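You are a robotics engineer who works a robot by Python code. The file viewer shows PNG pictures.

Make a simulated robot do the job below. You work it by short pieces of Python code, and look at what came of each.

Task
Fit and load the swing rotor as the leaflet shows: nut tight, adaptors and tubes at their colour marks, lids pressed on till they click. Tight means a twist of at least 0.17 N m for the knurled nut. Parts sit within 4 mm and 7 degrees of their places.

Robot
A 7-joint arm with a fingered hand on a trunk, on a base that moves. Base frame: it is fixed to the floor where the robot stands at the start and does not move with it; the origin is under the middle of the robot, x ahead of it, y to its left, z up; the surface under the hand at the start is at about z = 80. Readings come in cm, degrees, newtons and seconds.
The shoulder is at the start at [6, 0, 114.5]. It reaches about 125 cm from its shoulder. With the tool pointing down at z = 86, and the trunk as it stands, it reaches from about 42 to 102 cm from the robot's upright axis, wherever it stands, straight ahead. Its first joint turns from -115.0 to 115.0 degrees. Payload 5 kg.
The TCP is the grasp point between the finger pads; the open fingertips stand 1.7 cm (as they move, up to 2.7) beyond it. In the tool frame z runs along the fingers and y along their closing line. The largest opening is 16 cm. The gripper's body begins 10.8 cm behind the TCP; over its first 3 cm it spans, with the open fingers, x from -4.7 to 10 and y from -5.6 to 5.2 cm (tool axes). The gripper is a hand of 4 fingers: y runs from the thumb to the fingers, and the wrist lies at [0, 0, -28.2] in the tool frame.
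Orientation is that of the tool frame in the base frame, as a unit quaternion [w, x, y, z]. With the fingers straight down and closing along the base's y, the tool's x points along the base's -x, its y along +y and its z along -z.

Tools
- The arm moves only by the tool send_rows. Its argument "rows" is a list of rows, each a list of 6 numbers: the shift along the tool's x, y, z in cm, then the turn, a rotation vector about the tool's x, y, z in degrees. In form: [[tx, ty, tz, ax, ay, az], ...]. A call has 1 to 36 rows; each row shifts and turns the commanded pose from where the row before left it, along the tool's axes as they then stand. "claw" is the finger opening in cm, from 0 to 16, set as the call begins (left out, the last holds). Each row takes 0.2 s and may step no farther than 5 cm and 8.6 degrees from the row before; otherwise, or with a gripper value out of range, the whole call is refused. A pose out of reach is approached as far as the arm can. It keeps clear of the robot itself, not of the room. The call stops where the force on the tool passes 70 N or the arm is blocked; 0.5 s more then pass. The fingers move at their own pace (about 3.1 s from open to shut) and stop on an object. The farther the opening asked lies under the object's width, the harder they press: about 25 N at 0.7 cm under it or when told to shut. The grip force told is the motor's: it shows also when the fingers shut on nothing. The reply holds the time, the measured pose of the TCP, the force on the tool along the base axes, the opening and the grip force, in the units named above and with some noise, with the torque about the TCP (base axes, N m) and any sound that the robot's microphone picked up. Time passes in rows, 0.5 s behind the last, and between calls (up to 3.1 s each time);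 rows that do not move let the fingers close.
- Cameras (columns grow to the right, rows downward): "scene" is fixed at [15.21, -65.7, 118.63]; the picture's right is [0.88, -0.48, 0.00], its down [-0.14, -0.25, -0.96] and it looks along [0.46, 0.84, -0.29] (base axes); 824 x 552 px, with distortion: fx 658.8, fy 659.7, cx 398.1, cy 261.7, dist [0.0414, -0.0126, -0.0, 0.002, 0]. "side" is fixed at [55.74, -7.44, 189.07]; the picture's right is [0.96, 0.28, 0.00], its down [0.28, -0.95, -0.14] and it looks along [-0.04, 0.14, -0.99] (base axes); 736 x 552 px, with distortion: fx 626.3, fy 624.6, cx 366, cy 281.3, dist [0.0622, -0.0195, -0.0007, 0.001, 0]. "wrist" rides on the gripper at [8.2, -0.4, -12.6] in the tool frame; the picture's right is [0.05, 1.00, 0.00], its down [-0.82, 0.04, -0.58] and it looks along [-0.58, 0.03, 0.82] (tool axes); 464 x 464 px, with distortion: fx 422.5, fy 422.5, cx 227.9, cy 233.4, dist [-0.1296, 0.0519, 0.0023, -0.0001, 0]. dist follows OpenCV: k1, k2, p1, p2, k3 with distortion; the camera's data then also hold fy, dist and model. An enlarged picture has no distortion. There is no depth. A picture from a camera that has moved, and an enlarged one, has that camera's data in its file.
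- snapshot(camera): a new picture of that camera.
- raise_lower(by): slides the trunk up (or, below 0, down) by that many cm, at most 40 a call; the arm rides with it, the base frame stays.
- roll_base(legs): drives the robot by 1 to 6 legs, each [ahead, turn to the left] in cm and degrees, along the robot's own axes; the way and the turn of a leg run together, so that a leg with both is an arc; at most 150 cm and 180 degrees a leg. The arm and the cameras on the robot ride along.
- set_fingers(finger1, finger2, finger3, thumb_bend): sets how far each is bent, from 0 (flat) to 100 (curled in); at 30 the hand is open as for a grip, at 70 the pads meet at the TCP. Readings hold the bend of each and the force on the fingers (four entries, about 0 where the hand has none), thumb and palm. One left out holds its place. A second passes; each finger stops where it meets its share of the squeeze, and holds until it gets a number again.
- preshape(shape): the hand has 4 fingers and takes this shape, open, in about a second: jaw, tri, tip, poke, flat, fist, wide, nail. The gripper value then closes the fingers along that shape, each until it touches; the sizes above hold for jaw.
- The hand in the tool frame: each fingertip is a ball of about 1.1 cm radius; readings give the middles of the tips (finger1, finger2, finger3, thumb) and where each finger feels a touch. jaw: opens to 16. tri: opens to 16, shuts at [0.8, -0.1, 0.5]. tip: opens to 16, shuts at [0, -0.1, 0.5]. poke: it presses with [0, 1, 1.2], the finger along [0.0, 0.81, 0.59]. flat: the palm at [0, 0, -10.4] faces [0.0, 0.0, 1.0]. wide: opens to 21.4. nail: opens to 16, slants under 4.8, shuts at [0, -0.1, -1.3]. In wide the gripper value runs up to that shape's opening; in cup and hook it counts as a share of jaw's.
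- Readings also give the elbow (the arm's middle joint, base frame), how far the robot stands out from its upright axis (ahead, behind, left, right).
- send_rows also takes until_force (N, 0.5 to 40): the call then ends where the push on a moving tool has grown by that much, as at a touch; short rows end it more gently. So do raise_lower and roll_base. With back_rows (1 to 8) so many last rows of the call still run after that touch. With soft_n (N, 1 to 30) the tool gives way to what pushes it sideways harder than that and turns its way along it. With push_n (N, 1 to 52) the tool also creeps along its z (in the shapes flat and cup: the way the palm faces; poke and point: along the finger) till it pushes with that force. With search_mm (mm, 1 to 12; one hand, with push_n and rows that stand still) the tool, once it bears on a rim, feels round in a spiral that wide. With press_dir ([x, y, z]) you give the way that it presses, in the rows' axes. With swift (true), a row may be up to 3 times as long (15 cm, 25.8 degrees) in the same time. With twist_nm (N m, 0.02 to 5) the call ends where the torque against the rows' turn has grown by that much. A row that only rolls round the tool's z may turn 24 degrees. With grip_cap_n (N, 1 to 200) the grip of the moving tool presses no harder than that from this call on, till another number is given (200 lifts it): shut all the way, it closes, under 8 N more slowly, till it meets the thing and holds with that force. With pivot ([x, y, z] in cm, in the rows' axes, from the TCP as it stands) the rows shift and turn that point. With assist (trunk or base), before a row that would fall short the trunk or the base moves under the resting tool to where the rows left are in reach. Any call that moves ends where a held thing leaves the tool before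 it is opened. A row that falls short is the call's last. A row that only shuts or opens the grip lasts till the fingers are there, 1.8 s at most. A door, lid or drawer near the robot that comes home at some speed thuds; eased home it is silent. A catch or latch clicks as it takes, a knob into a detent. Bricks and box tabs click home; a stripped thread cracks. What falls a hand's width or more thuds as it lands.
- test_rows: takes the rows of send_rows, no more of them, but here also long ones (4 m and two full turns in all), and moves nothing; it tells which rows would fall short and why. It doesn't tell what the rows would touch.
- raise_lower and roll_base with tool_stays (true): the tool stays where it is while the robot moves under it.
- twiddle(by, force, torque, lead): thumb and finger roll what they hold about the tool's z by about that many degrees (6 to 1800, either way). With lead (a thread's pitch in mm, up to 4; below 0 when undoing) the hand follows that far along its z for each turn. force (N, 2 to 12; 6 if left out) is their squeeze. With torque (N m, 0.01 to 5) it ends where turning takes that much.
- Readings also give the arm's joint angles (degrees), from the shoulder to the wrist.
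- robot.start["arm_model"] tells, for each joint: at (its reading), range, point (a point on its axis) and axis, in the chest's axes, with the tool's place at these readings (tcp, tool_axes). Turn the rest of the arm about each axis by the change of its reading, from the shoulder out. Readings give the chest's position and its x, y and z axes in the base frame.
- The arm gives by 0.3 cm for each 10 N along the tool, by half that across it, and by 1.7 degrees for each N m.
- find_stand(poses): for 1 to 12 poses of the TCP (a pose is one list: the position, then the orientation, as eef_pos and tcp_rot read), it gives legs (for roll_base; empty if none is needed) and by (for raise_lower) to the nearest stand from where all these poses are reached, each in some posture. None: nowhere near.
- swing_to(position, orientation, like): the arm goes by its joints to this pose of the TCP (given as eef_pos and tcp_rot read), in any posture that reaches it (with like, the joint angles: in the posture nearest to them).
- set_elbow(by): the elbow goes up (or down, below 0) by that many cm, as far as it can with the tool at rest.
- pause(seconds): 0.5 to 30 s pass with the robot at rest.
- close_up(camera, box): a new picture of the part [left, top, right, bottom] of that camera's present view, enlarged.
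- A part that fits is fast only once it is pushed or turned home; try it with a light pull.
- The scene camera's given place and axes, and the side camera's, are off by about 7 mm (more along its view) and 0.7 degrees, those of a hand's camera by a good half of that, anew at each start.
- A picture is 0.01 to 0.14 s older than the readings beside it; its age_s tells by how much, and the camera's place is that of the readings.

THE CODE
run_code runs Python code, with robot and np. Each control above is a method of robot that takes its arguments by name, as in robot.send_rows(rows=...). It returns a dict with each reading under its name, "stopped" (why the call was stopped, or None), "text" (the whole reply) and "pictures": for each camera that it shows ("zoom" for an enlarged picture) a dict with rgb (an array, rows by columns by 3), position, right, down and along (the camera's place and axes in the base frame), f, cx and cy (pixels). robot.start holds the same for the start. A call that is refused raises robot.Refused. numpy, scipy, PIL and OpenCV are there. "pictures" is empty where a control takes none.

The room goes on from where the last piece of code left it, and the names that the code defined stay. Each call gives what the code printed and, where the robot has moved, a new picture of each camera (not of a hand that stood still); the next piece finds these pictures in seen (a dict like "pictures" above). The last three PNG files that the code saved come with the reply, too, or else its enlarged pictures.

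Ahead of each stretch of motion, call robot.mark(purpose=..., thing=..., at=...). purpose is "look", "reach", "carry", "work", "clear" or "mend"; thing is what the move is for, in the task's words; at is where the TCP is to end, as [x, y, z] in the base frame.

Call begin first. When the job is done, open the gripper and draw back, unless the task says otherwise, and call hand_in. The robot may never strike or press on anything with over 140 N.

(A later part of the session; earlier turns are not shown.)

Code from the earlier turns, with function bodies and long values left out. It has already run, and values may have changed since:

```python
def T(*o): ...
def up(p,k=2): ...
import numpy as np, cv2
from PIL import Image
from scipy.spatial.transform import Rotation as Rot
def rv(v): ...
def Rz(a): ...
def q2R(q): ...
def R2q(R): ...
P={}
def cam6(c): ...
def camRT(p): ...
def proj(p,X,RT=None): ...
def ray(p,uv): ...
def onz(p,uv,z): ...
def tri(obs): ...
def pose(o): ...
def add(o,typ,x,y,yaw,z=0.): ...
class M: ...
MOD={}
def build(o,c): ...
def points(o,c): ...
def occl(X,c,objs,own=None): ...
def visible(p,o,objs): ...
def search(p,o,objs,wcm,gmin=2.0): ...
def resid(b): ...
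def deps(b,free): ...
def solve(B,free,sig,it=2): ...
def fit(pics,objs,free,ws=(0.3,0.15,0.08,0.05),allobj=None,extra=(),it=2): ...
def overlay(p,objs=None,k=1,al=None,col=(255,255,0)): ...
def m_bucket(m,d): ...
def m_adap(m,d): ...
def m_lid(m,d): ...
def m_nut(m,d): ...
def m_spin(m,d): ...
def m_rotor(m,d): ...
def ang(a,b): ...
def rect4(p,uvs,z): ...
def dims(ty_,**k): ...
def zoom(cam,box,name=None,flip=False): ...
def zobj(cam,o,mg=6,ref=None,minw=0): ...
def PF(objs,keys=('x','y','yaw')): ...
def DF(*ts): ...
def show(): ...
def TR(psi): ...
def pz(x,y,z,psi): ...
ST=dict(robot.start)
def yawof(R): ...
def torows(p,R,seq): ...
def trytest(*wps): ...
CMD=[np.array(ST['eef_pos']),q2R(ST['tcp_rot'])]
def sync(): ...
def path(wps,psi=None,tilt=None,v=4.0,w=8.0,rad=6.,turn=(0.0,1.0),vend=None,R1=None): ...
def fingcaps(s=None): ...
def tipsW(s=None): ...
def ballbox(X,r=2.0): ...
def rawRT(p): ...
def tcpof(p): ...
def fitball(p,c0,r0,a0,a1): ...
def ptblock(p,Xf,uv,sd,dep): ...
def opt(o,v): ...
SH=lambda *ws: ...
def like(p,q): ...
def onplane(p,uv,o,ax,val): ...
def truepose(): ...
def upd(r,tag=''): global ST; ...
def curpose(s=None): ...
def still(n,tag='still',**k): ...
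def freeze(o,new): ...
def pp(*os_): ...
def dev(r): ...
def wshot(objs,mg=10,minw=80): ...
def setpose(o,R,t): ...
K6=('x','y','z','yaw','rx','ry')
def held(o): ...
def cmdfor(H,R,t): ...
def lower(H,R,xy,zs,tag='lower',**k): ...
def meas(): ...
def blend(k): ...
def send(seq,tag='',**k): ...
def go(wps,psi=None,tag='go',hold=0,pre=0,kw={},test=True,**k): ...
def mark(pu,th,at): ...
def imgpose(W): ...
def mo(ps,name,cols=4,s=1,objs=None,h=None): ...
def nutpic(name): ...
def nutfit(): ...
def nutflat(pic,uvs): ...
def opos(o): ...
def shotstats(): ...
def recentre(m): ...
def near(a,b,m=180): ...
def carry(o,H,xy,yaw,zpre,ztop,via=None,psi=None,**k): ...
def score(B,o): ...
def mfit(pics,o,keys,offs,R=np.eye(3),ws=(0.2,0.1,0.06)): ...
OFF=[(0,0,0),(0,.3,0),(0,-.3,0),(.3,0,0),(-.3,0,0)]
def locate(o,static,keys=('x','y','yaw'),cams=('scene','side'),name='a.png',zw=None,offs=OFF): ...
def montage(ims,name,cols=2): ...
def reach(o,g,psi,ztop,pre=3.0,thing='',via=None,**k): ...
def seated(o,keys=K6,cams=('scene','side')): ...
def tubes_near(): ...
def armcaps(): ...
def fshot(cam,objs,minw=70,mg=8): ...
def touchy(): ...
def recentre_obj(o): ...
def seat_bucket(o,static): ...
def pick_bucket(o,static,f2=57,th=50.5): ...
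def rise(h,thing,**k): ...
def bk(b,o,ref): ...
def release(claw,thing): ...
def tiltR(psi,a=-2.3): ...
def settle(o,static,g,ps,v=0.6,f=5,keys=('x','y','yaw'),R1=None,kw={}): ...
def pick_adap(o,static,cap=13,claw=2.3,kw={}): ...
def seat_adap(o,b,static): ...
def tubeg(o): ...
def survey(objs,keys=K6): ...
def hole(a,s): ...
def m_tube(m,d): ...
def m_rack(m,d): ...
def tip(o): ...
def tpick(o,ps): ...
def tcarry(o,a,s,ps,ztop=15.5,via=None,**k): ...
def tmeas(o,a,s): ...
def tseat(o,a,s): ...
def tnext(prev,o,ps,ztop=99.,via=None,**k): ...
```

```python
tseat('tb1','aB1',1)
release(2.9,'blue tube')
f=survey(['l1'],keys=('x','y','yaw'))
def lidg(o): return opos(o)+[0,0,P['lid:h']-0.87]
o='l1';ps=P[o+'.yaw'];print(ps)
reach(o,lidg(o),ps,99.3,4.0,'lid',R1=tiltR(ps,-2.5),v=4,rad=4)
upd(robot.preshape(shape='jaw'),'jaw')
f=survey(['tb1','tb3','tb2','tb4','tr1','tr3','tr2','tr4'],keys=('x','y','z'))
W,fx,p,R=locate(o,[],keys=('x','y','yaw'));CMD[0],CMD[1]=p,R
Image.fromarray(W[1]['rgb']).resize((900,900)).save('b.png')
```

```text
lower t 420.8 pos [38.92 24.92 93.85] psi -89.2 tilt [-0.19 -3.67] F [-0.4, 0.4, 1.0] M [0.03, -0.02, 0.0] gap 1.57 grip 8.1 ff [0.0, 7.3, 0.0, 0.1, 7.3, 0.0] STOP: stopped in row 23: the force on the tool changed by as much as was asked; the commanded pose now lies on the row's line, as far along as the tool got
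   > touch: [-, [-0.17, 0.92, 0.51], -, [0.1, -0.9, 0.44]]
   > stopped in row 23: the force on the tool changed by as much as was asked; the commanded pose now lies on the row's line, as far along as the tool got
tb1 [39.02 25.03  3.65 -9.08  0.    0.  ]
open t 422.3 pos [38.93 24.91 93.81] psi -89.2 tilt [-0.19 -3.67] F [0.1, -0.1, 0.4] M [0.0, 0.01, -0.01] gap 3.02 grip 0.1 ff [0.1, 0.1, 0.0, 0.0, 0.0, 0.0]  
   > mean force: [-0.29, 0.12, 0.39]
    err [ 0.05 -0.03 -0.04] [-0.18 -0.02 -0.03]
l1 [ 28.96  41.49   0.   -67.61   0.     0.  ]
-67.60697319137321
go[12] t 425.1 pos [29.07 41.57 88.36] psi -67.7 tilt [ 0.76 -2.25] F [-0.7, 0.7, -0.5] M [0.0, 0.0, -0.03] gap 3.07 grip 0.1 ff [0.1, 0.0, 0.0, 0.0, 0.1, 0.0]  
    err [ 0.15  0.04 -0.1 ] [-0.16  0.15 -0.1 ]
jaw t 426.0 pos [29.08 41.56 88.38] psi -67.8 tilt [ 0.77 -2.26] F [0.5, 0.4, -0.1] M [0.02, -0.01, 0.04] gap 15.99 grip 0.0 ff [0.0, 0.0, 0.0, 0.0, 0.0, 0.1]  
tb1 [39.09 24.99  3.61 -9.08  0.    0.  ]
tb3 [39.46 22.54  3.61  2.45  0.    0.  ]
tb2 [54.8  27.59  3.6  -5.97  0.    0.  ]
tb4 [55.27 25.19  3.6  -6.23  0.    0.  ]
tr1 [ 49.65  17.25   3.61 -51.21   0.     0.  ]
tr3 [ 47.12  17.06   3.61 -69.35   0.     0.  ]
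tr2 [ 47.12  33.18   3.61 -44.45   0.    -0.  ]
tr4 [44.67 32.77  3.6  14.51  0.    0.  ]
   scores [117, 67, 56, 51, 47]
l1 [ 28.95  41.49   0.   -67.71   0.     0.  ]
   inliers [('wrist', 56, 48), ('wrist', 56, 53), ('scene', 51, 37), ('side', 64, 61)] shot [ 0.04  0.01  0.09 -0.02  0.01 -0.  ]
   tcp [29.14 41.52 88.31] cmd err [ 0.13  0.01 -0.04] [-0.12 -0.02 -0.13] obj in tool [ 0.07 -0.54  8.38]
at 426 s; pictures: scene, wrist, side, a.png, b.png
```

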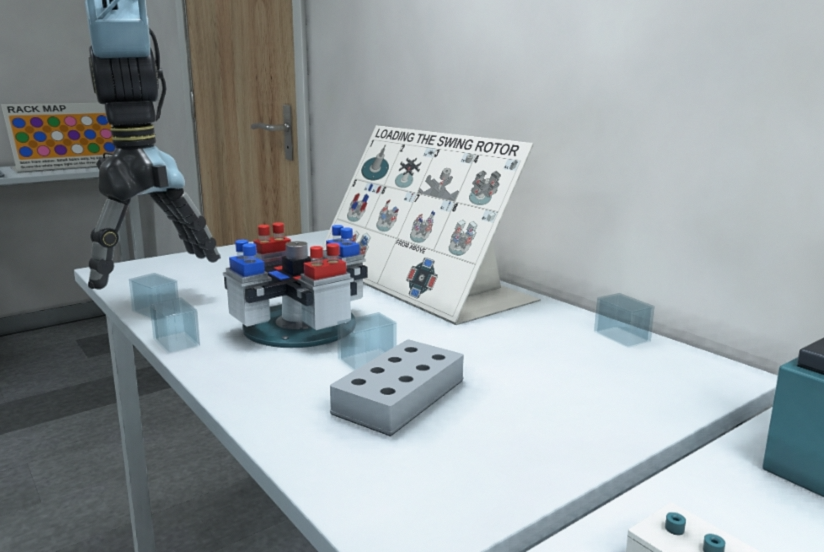

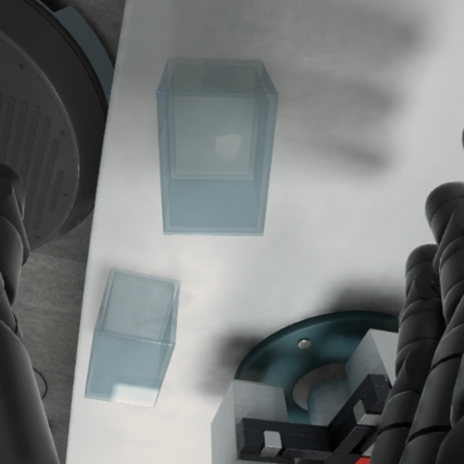

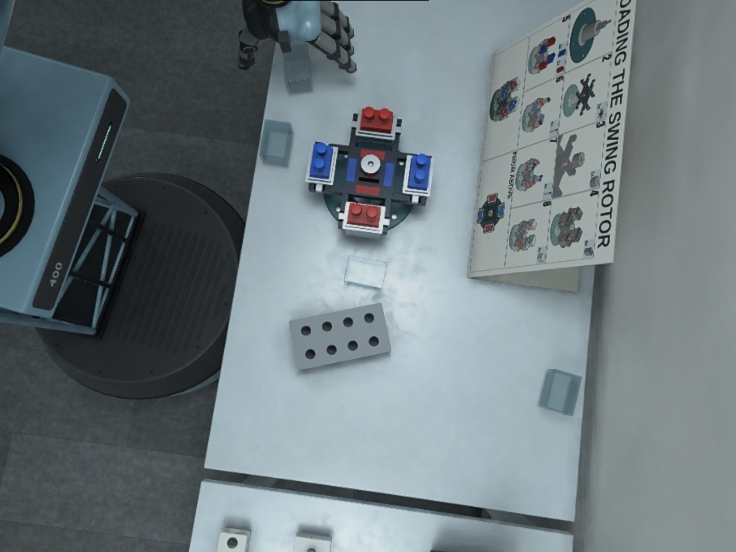

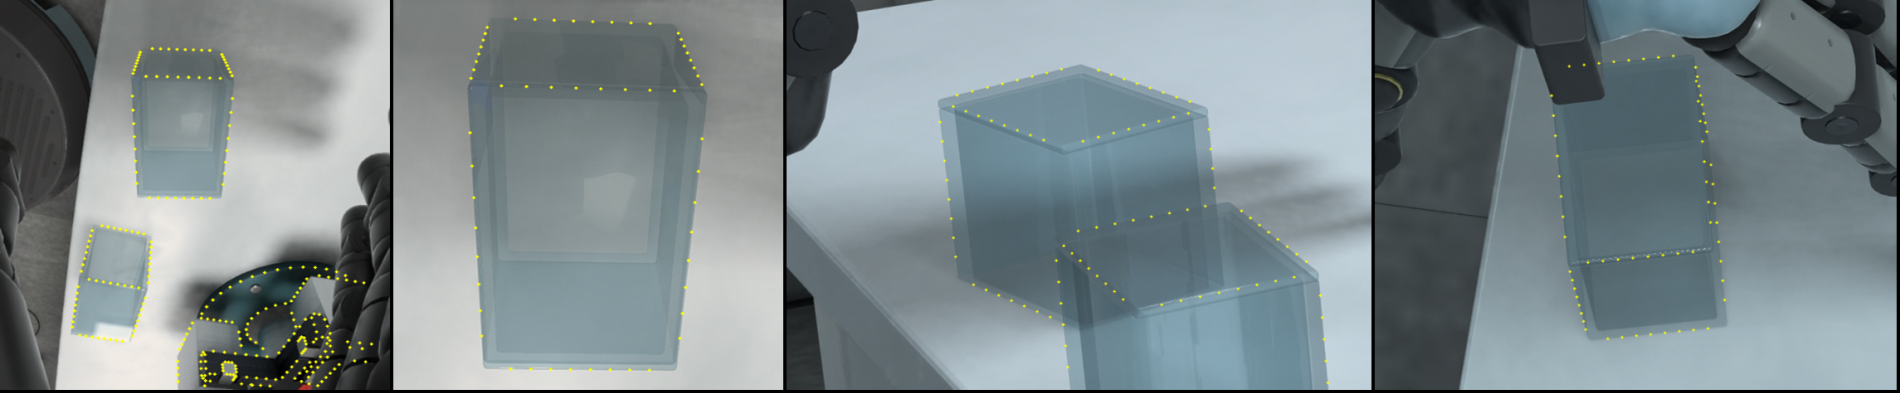

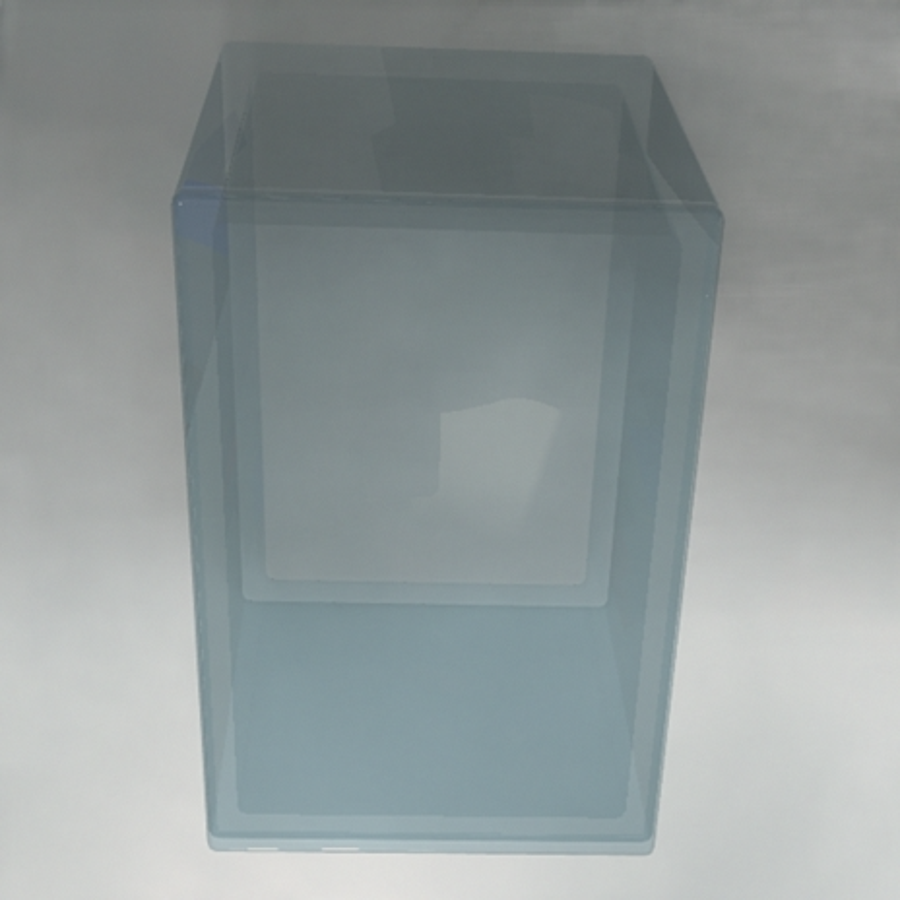

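```python
def m_lid(m,d):
    m.rect(d('l'),d('w'),d('h'),n=8);m.rect(d('l'),d('w'),d('h1'),n=5,m=0.2);m.verts(d('l'),d('w'),0,d('h'),0.1,n=8);m.rect(d('l'),d('w'),0,n=8);m.rect(d('il'),d('iw'),0,n=8)
MOD['lid']=m_lid;P['lid:h1']=5.15;P['lid:il']=5.94;P['lid:iw']=3.93
f2=fshot('scene',['l2'])+fshot('side',['l2'])+fshot('scene',['l3'])+fshot('side',['l3'])+fshot('side',['l0'])+fshot('scene',['l0'])
B,sd=fit(W+fx+f2,['l1','l2','l3','l0'],PF(['l1','l2','l3','l0'])+SH(W)+['lid:'+k for k in('l','w','h','h1','il','iw')],ws=(0.1,0.07,0.05))
pp('l0','l1','l2','l3');print({k:(round(P[k],3),round(sd[k],3)) for k in sd if k.startswith('lid')})
print([(b['p']['cam'],b['o'],b['nv'],int((abs(resid(b))<0.04).sum())) for b in B])
mo([W[1]]+fx+f2,'a.png',3,h=440)
print(imgpose(W)[0],CMD[0],P['spin:R'])
```

```text
l0 [50.9   9.25  0.    4.84  0.    0.  ]
l1 [ 28.96  41.49   0.   -67.68   0.     0.  ]
l2 [ 29.46  27.26   0.   -81.96   0.     0.  ]
l3 [87.19 -0.87  0.   89.98  0.    0.  ]
{'lid:l': (np.float64(6.536), np.float64(0.007)), 'lid:w': (np.float64(4.535), np.float64(0.006)), 'lid:h': (np.float64(5.349), np.float64(0.007)), 'lid:h1': (np.float64(5.107), np.float64(0.008)), 'lid:il': (np.float64(5.942), np.float64(0.016)), 'lid:iw': (np.float64(3.946), np.float64(0.013))}
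[('wrist', 'l1', 132, 100), ('wrist', 'l2', 132, 98), ('wrist', 'l1', 132, 119), ('scene', 'l1', 132, 84), ('scene', 'l2', 63, 47), ('side', 'l1', 132, 103), ('scene', 'l1', 75, 43), ('scene', 'l2', 132, 109), ('side', 'l2', 132, 128), ('scene', 'l3', 132, 124), ('side', 'l3', 132, 132), ('side', 'l0', 132, 111), ('scene', 'l0', 101, 88)]
[29.15 41.51 88.28] [29.14 41.52 88.31] 8.442276865752428
at 426 s; pictures: a.png
```

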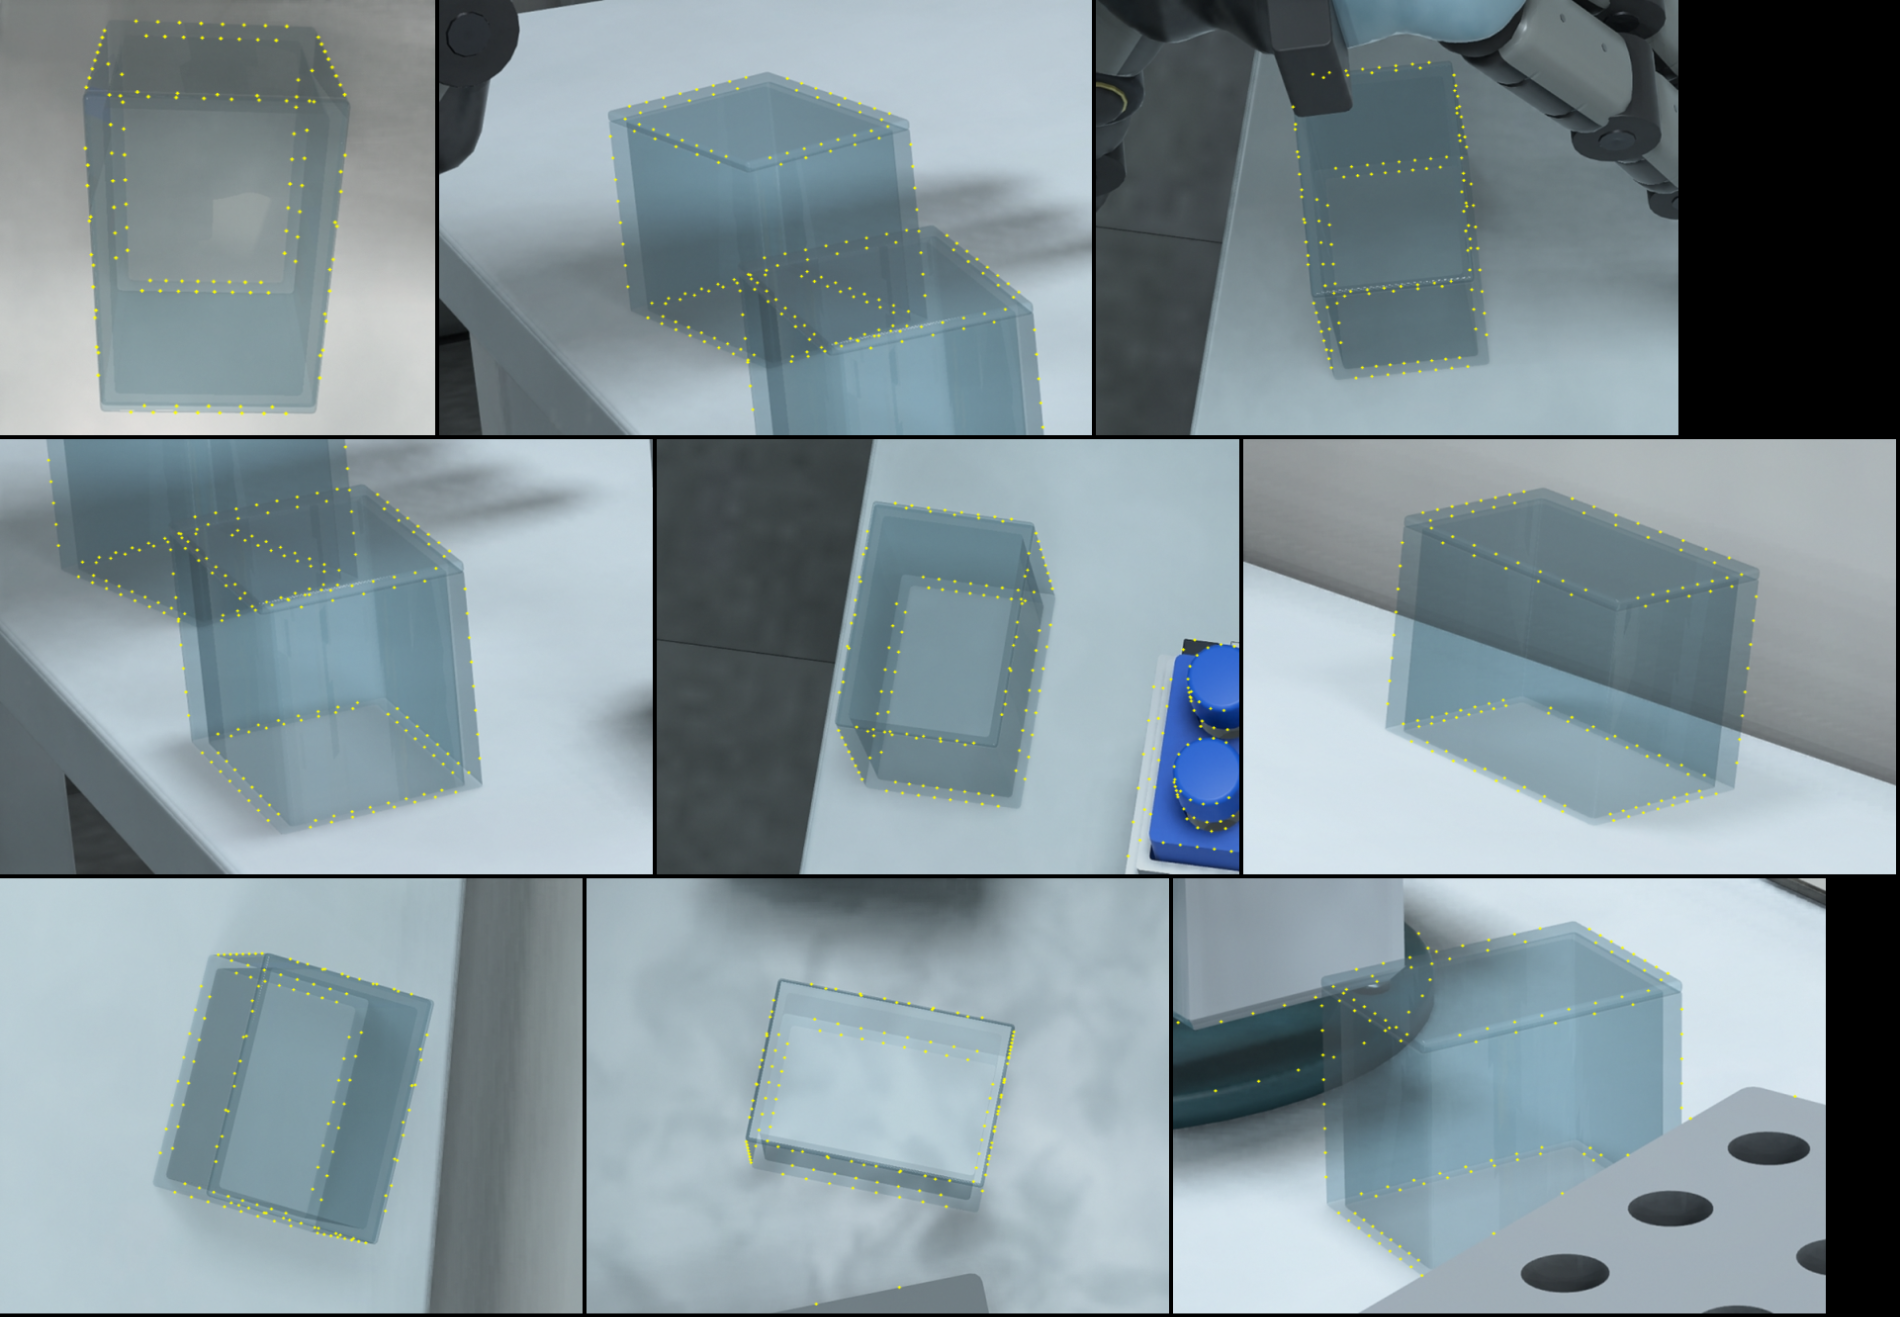

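```python
o='l1';ps=P[o+'.yaw']
W,fx=settle(o,['l2'],lidg(o),ps,v=0.7,R1=tiltR(ps,-2.5),kw=dict(claw=6.0))
print(ST['fingertips'])
still(2,'close',claw=3.75,grip_cap_n=22);print(ST['fingertips'])
W,fx,p,R=locate(o,['l2'],keys=K6,cams=('scene',),offs=OFF[:1]);CMD[0],CMD[1]=p,R
```

```text
go[8] t 428.4 pos [28.84 41.6  84.47] psi -67.6 tilt [ 0.86 -2.22] F [-0.3, 0.2, -0.8] M [0.02, 0.05, 0.01] gap 6.37 grip 2.7 ff [0.0, 0.1, 0.0, 0.1, 0.0, 0.0]  
    err [-0.11  0.11  0.08] [-0.09  0.09 -0.03]
   scores [103]
l1 [ 28.95  41.48   0.   -67.56   0.     0.  ]
   inliers [('wrist', 132, 95), ('wrist', 132, 110), ('scene', 127, 74)] shot [ 0.05 -0.02  0.1   0.01 -0.    0.01]
   tcp [28.91 41.58 84.37] cmd err [-0.01  0.05 -0.05] [-0.05  0.05  0.09] obj in tool [-0.1  -0.19  4.45]
[[3.04, 4.11, 0.63], [0.0, 4.08, 0.62], [-3.03, 4.07, 0.62], [0.01, -4.6, 0.39]]
close t 430.1 pos [28.84 41.59 84.46] psi -67.6 tilt [ 0.86 -2.23] F [-0.3, -0.4, 0.1] M [-0.01, 0.03, 0.01] gap 4.17 grip 15.4 ff [5.1, 5.3, 5.1, 0.1, 15.8, 0.0]  
   > mean force: [-0.09, -0.11, 0.05]
   > touch: [[3.02, 2.31, 0.64], [0.01, 2.32, 0.64], [-3.01, 2.31, 0.61], [0.03, -2.23, 0.41]]
    err [-0.06 -0.    0.09] [-0.01 -0.   -0.12]
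[[3.06, 3.06, 0.6], [-0.01, 3.12, 0.69], [-3.01, 3.13, 0.59], [0.03, -3.16, 0.4]]
   scores [86]
l1 [ 28.95  41.5    0.05 -67.58   0.02   0.68]
   inliers [('wrist', 120, 82), ('wrist', 120, 98), ('scene', 117, 56)] shot [ 0.04 -0.02  0.1   0.    0.01  0.01]
   tcp [28.9  41.57 84.37] cmd err [ 0.02 -0.02 -0.04] [ 0.   -0.01  0.03] obj in tool [-0.08 -0.17  4.4 ]
at 430 s; pictures: scene, wrist, side, a.png
```

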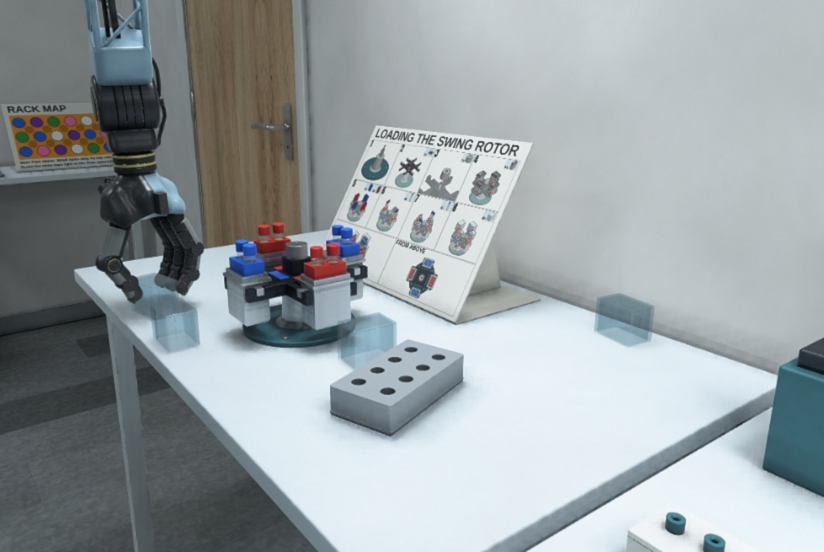

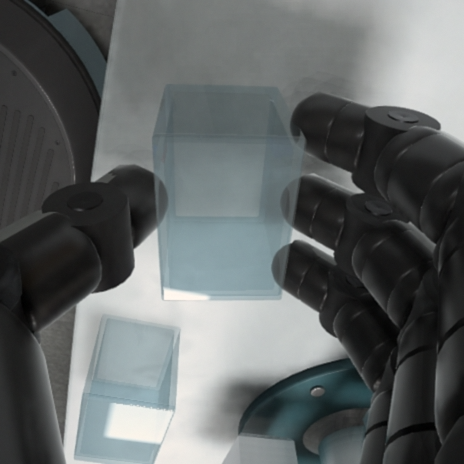

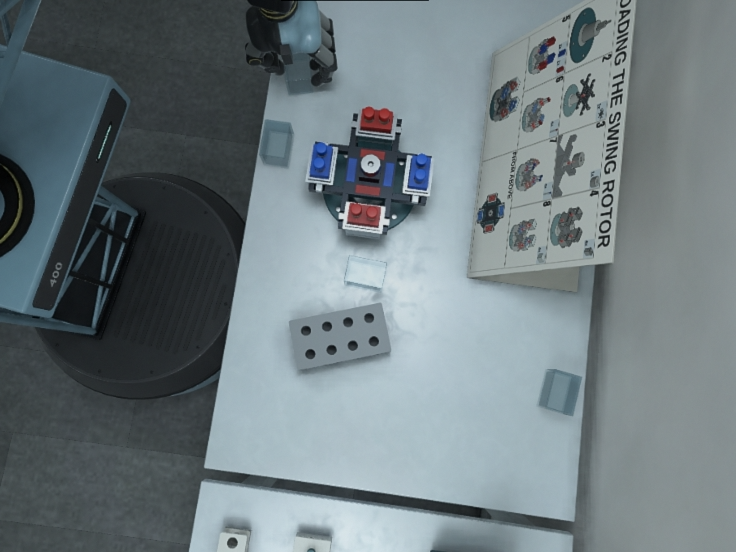

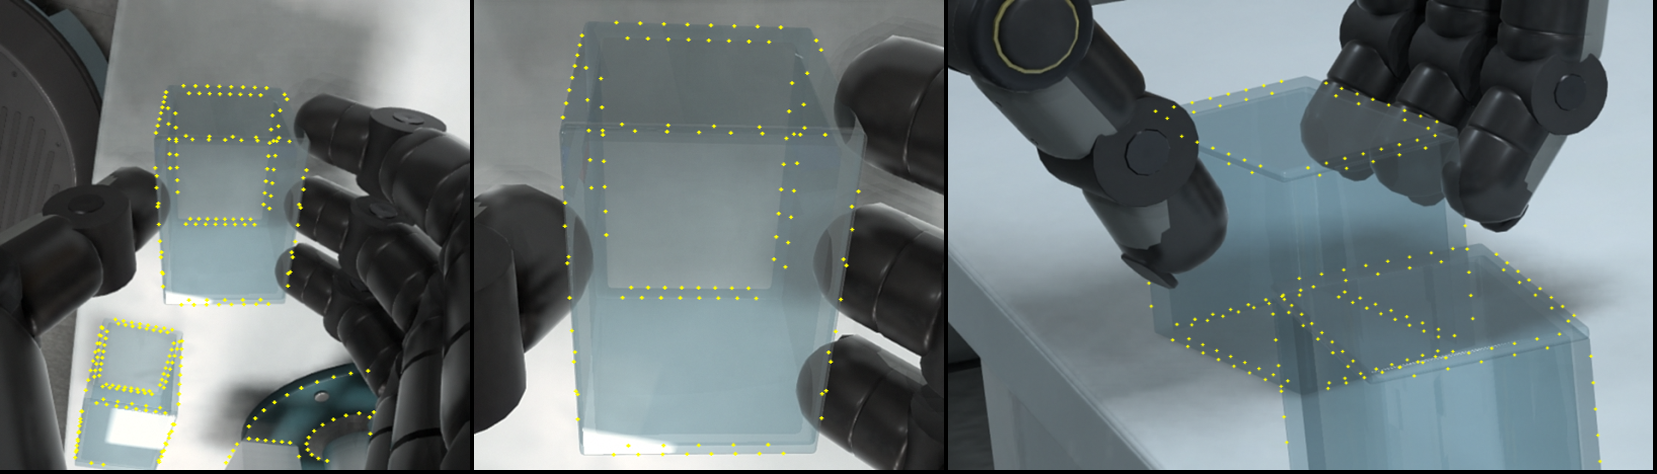

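```python
AOF={'b0':'aR1','b2':'aR2','b1':'aB1','b3':'aB2'}
def lmeas(o,b,ws=(0.25,0.12,0.08,0.05),keys=K6):
    a=AOF[b];W=wshot([o,b]);fx=fshot('scene',[o])+fshot('side',[o]);st=[a,b,'nut']
    fit(W,['nut','rotor']+list(AOF)+list(AOF.values()),SH(W),ws=(0.2,0.1))
    mfit(W[1:2]+fx,o,keys,[(0,0,0),(0,0.2,0),(0,-0.2,0),(0.2,0,0),(-0.2,0,0),(0,0,0.2),(0,0,-0.2)],CMD[1])
    B,sd=fit(W+fx,[o]+st,PF([o],keys)+SH(W),ws=ws[1:]);pp(o,b)
    print([(x['p']['cam'],x['o'],x['nv'],int((abs(resid(x))<0.04).sum())) for x in B if x['o'] in(o,b)],{k[-3:]:round(v,2) for k,v in sd.items() if k.startswith(o)})
    mo(W[:2]+fx,'a.png',2,h=640,objs=[o,b]);p,R=imgpose(W);print('cmd err',p-CMD[0],np.degrees(Rot.from_matrix(R@CMD[1].T).as_rotvec()))
    return W,fx,p,R
def lcarry(o,b,yaw,ztop=16.8,via=None,**k):
    H=held(o);xy=opos(b)[:2];mark('carry','lid',[xy[0],xy[1],P['table']+9.5+4.45])
    k.setdefault('turn',(0.12,0.8))
    carry(o,H,xy,yaw,12.4,ztop,v=3.6,rad=4.5,via=via,**k)
    W,fx,p,R=lmeas(o,b);CMD[0],CMD[1]=p,R;return W,fx
W,fx=lcarry('l1','b0',P['b0.yaw'])
```

```text
go[17] t 433.7 pos [45.73 32.72 96.63] psi 8.4 tilt [3.1  0.31] F [-0.7, 0.3, -0.7] M [-0.03, -0.02, -0.01] gap 4.17 grip 14.7 ff [4.6, 4.9, 4.8, 0.0, 14.4, 0.0]  
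   > touch: [[3.01, 2.36, 0.59], [0.03, 2.28, 0.61], [-2.98, 2.38, 0.67], [0.05, -2.4, 0.44]]
    err [-0.09 -0.13 -0.08] [ 0.11  0.21 -0.36]
   scores [94, 92, 91, 85, 69, 61, 52]
l1 [45.76 32.75 12.33  8.4   0.14  0.09]
b0 [45.96 32.92  3.    8.78  0.    0.  ]
[('wrist', 'l1', 112, 82), ('wrist', 'b0', 60, 30), ('wrist', 'l1', 112, 96), ('wrist', 'b0', 36, 28), ('wrist', 'l1', 77, 66), ('wrist', 'b0', 60, 48), ('scene', 'l1', 93, 57), ('scene', 'b0', 6, 6), ('side', 'l1', 49, 11), ('side', 'b0', 48, 45)] {'1.x': np.float64(0.01), '1.y': np.float64(0.01), '1.z': np.float64(0.01), 'yaw': np.float64(0.17), '.rx': np.float64(0.13), '.ry': np.float64(0.13)}
cmd err [-0.13 -0.11 -0.07] [ 0.01  0.1  -0.19]
at 434 s; pictures: scene, wrist, side, a.png
```

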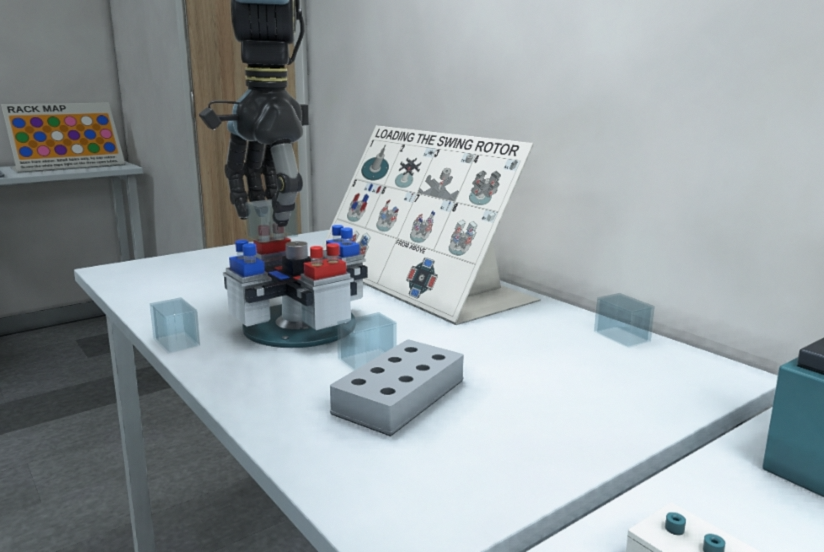

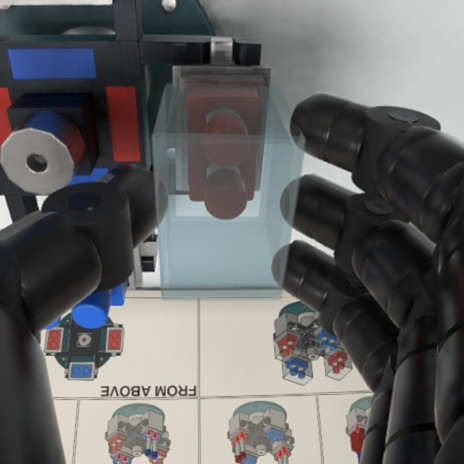

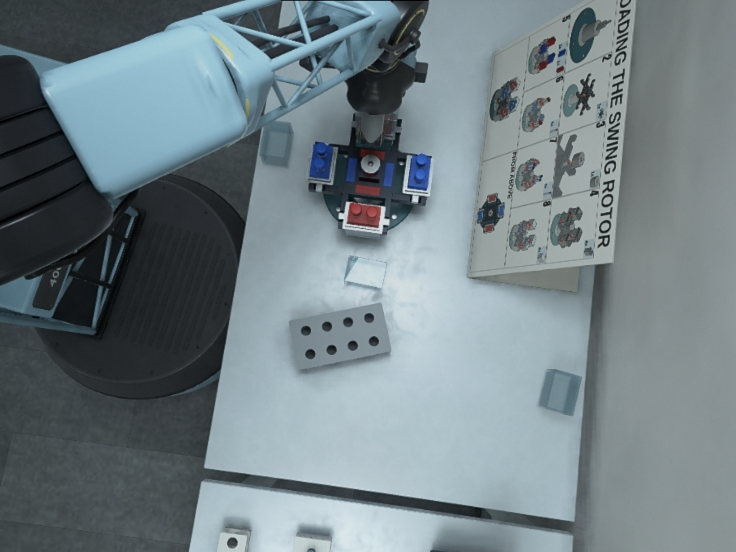

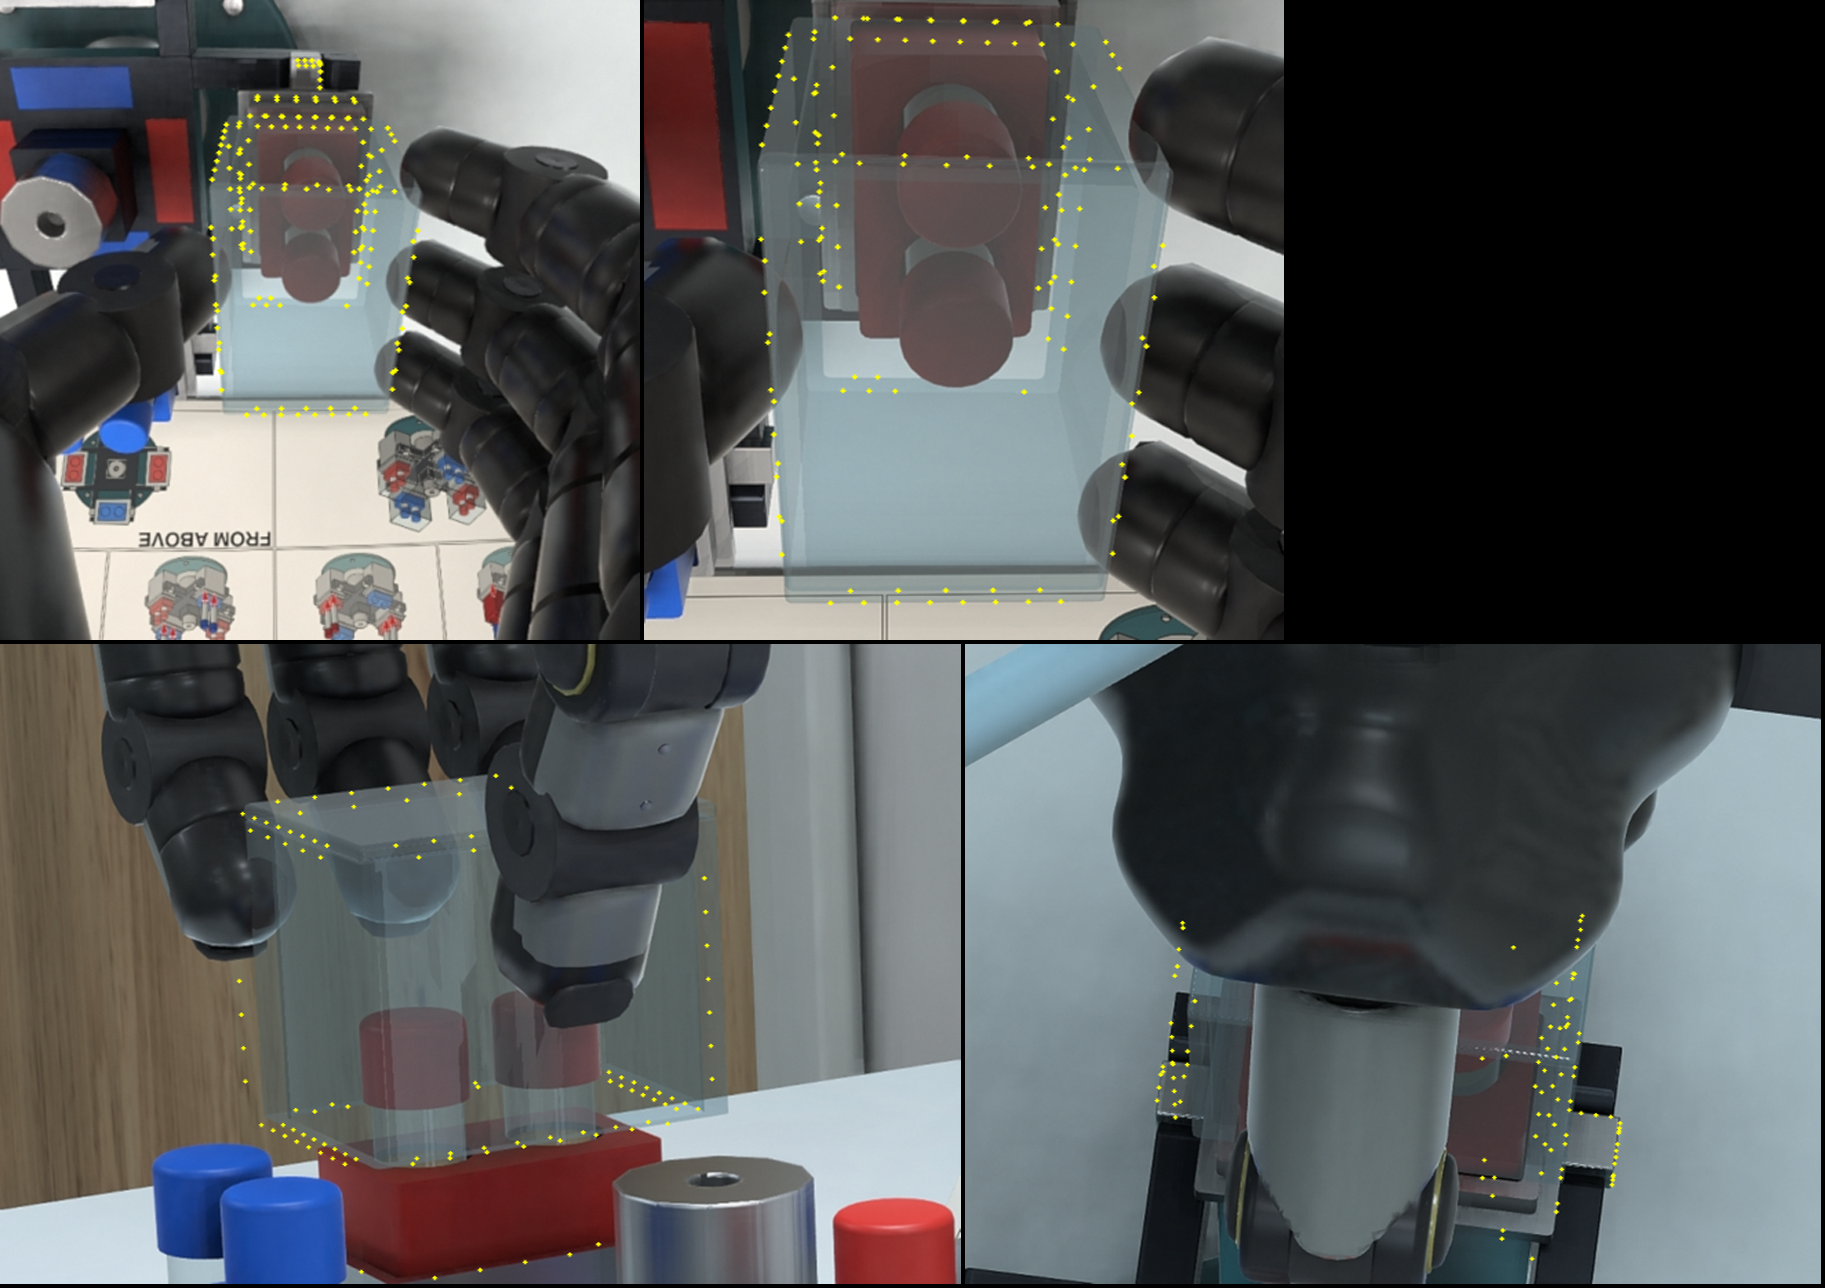

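```python
import itertools
def lfit(o,pics,H0=None,dx=(-0.25,0,0.25),dy=(-0.2,0,0.2),dr=((0,0),),dz=(0,),keys=K6):
    R0_,t0=pose(o);c=t0+R0_@np.array([0,0,4.0]);res=[]
    for a,b,z,(r1,r2) in itertools.product(dx,dy,dz,dr):
        R=R0_@rv([r1,r2,0]);t=c-R@np.array([0,0,4.0])+R0_@np.array([a,b,z]);setpose(o,R,t)
        try:
            B,sd=fit(pics,[o],PF([o],keys),ws=(0.12,0.08,0.05),it=1)
            res.append((sum(float((x['w']*np.exp(-0.5*(resid(x)/0.025)**2)).sum()) for x in B),[int((abs(resid(x))<0.04).sum()) for x in B],{k:P[o+'.'+k] for k in K6}))
        except Exception as e: print(e)
    res.sort(key=lambda a:-a[0])
    for r_ in res[:5]: print(round(r_[0],1),r_[1],np.array(list(r_[2].values())))
    for k in K6: P[o+'.'+k]=res[0][2][k]
o='l1';print(K6)
lfit(o,W[1:]+fx,dx=(0,0.2,0.35),dy=(-0.15,0,0.15),dr=((0,0),(0,1.5),(0,-1.5)))
mo(W[:2]+fx,'a.png',2,h=640,objs=[o])
Image.fromarray(W[1]['rgb']).resize((900,900)).save('b.png')
```

```text
('x', 'y', 'z', 'yaw', 'rx', 'ry')
146.7 [97, 66, 58, 13] [45.77 32.75 12.33  8.41  0.16  0.01]
130.0 [78, 56, 59, 11] [45.85 32.76 12.34  8.3   0.3  -1.52]
121.7 [77, 59, 35, 31] [45.64 32.75 12.32  8.3   0.05  1.4 ]
121.4 [62, 35, 78, 26] [46.04 32.8  12.34  8.41  0.17  0.14]
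117.5 [72, 52, 66, 29] [45.96 32.77 12.36  8.79  0.09 -0.03]
at 434 s; pictures: a.png, b.png
```

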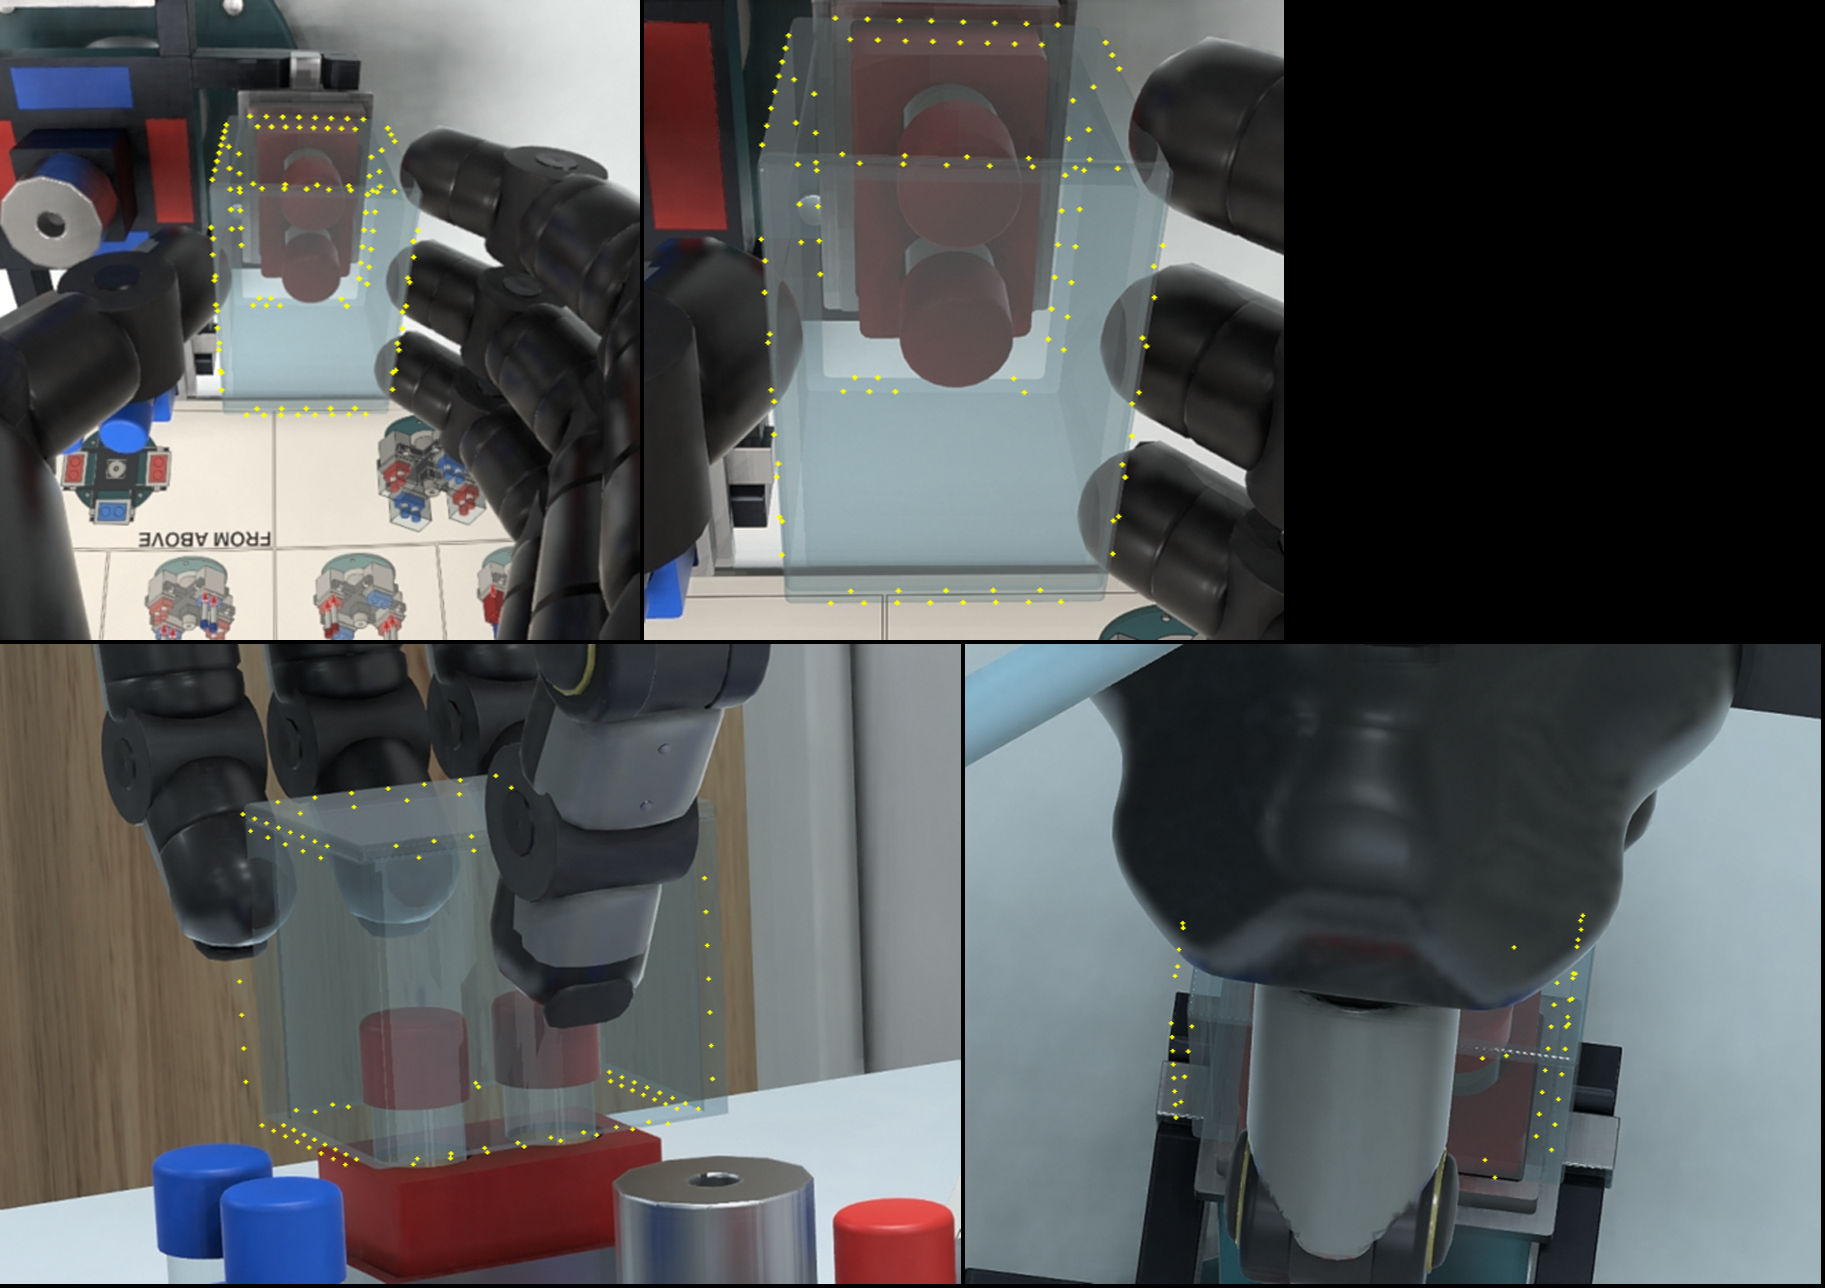

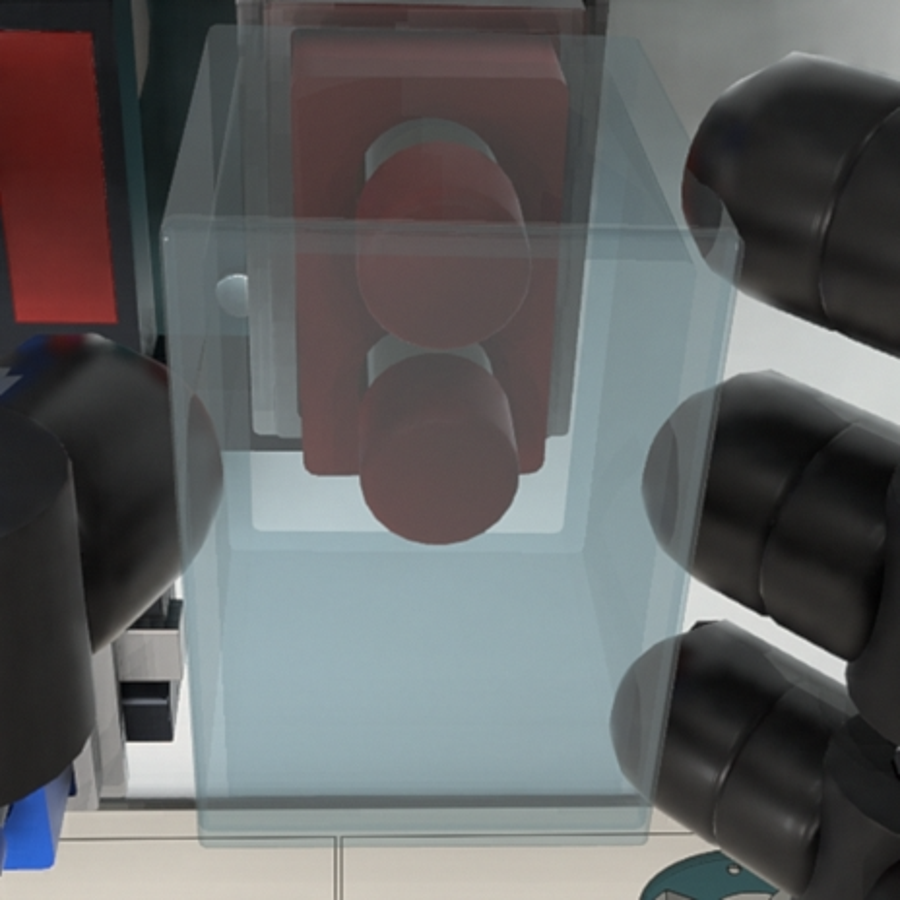

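```python
print(cam6(W[0]['shot']),W[0]['tcp'][0],W[0]['rd'][0])
W=wshot([o,'b0','nut']);fx=fshot('scene',[o])+fshot('side',[o])
print(W[0]['tcp'][0])
ALLS=['nut','rotor']+list(AOF)+list(AOF.values())+['tr2','tr4','tb2','tb4']
sh=W[0]['shot']
for d in [(0,0,0),(0,0.25,0),(0,-0.25,0),(0,0.2,0.15),(0,-0.2,-0.15),(0,0.2,-0.15),(0,-0.2,0.15)]:
    for i in range(6): P[sh+'.c%d'%i]=d[i] if i<3 else 0.
    B,sd=fit(W,ALLS,SH(W),ws=(0.12,0.08,0.05))
    print(d,round(sum(float((x['w']*np.exp(-0.5*(resid(x)/0.025)**2)).sum()) for x in B)),cam6(sh),imgpose(W)[0])
lfit(o,fx,dx=(0,0.2,0.35),dy=(-0.15,0,0.15),keys=('x','y','z'))
mo(W,'a.png',2,h=640)
mo(fx,'b.png',2,h=640)
```

```text
[-0.05 -0.03 -0.01 -0.   -0.01 -0.01] [45.73 32.72 96.63] [45.84 32.68 96.64]
[45.73 32.72 96.63]
(0, 0, 0) 243 [-0.06 -0.01 -0.02  0.01  0.   -0.04] [45.72 32.66 96.64]
(0, 0.25, 0) 434 [-0.06  0.18  0.14 -0.07 -0.02 -0.03] [45.97 32.7  96.63]
(0, -0.25, 0) 218 [-0.05 -0.15 -0.08  0.07 -0.02 -0.02] [45.55 32.64 96.59]
(0, 0.2, 0.15) 434 [-0.06  0.18  0.14 -0.07 -0.02 -0.03] [45.97 32.7  96.63]
(0, -0.2, -0.15) 229 [-0.05 -0.15 -0.11  0.06 -0.02 -0.01] [45.54 32.63 96.62]
(0, 0.2, -0.15) 390 [-0.06  0.18  0.09 -0.06 -0.   -0.04] [45.95 32.7  96.66]
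(0, -0.2, 0.15) 213 [-0.05 -0.09  0.02  0.04 -0.   -0.05] [45.67 32.66 96.55]
62.8 [78, 27] [46.04 32.82 12.33  8.41  0.16  0.01]
59.5 [77, 25] [46.04 32.85 12.33  8.41  0.16  0.01]
56.2 [76, 30] [46.01 32.71 12.36  8.41  0.16  0.01]
55.3 [76, 29] [46.01 32.76 12.35  8.41  0.16  0.01]
46.7 [63, 29] [45.99 32.87 12.35  8.41  0.16  0.01]
at 434 s; pictures: a.png, b.png
```

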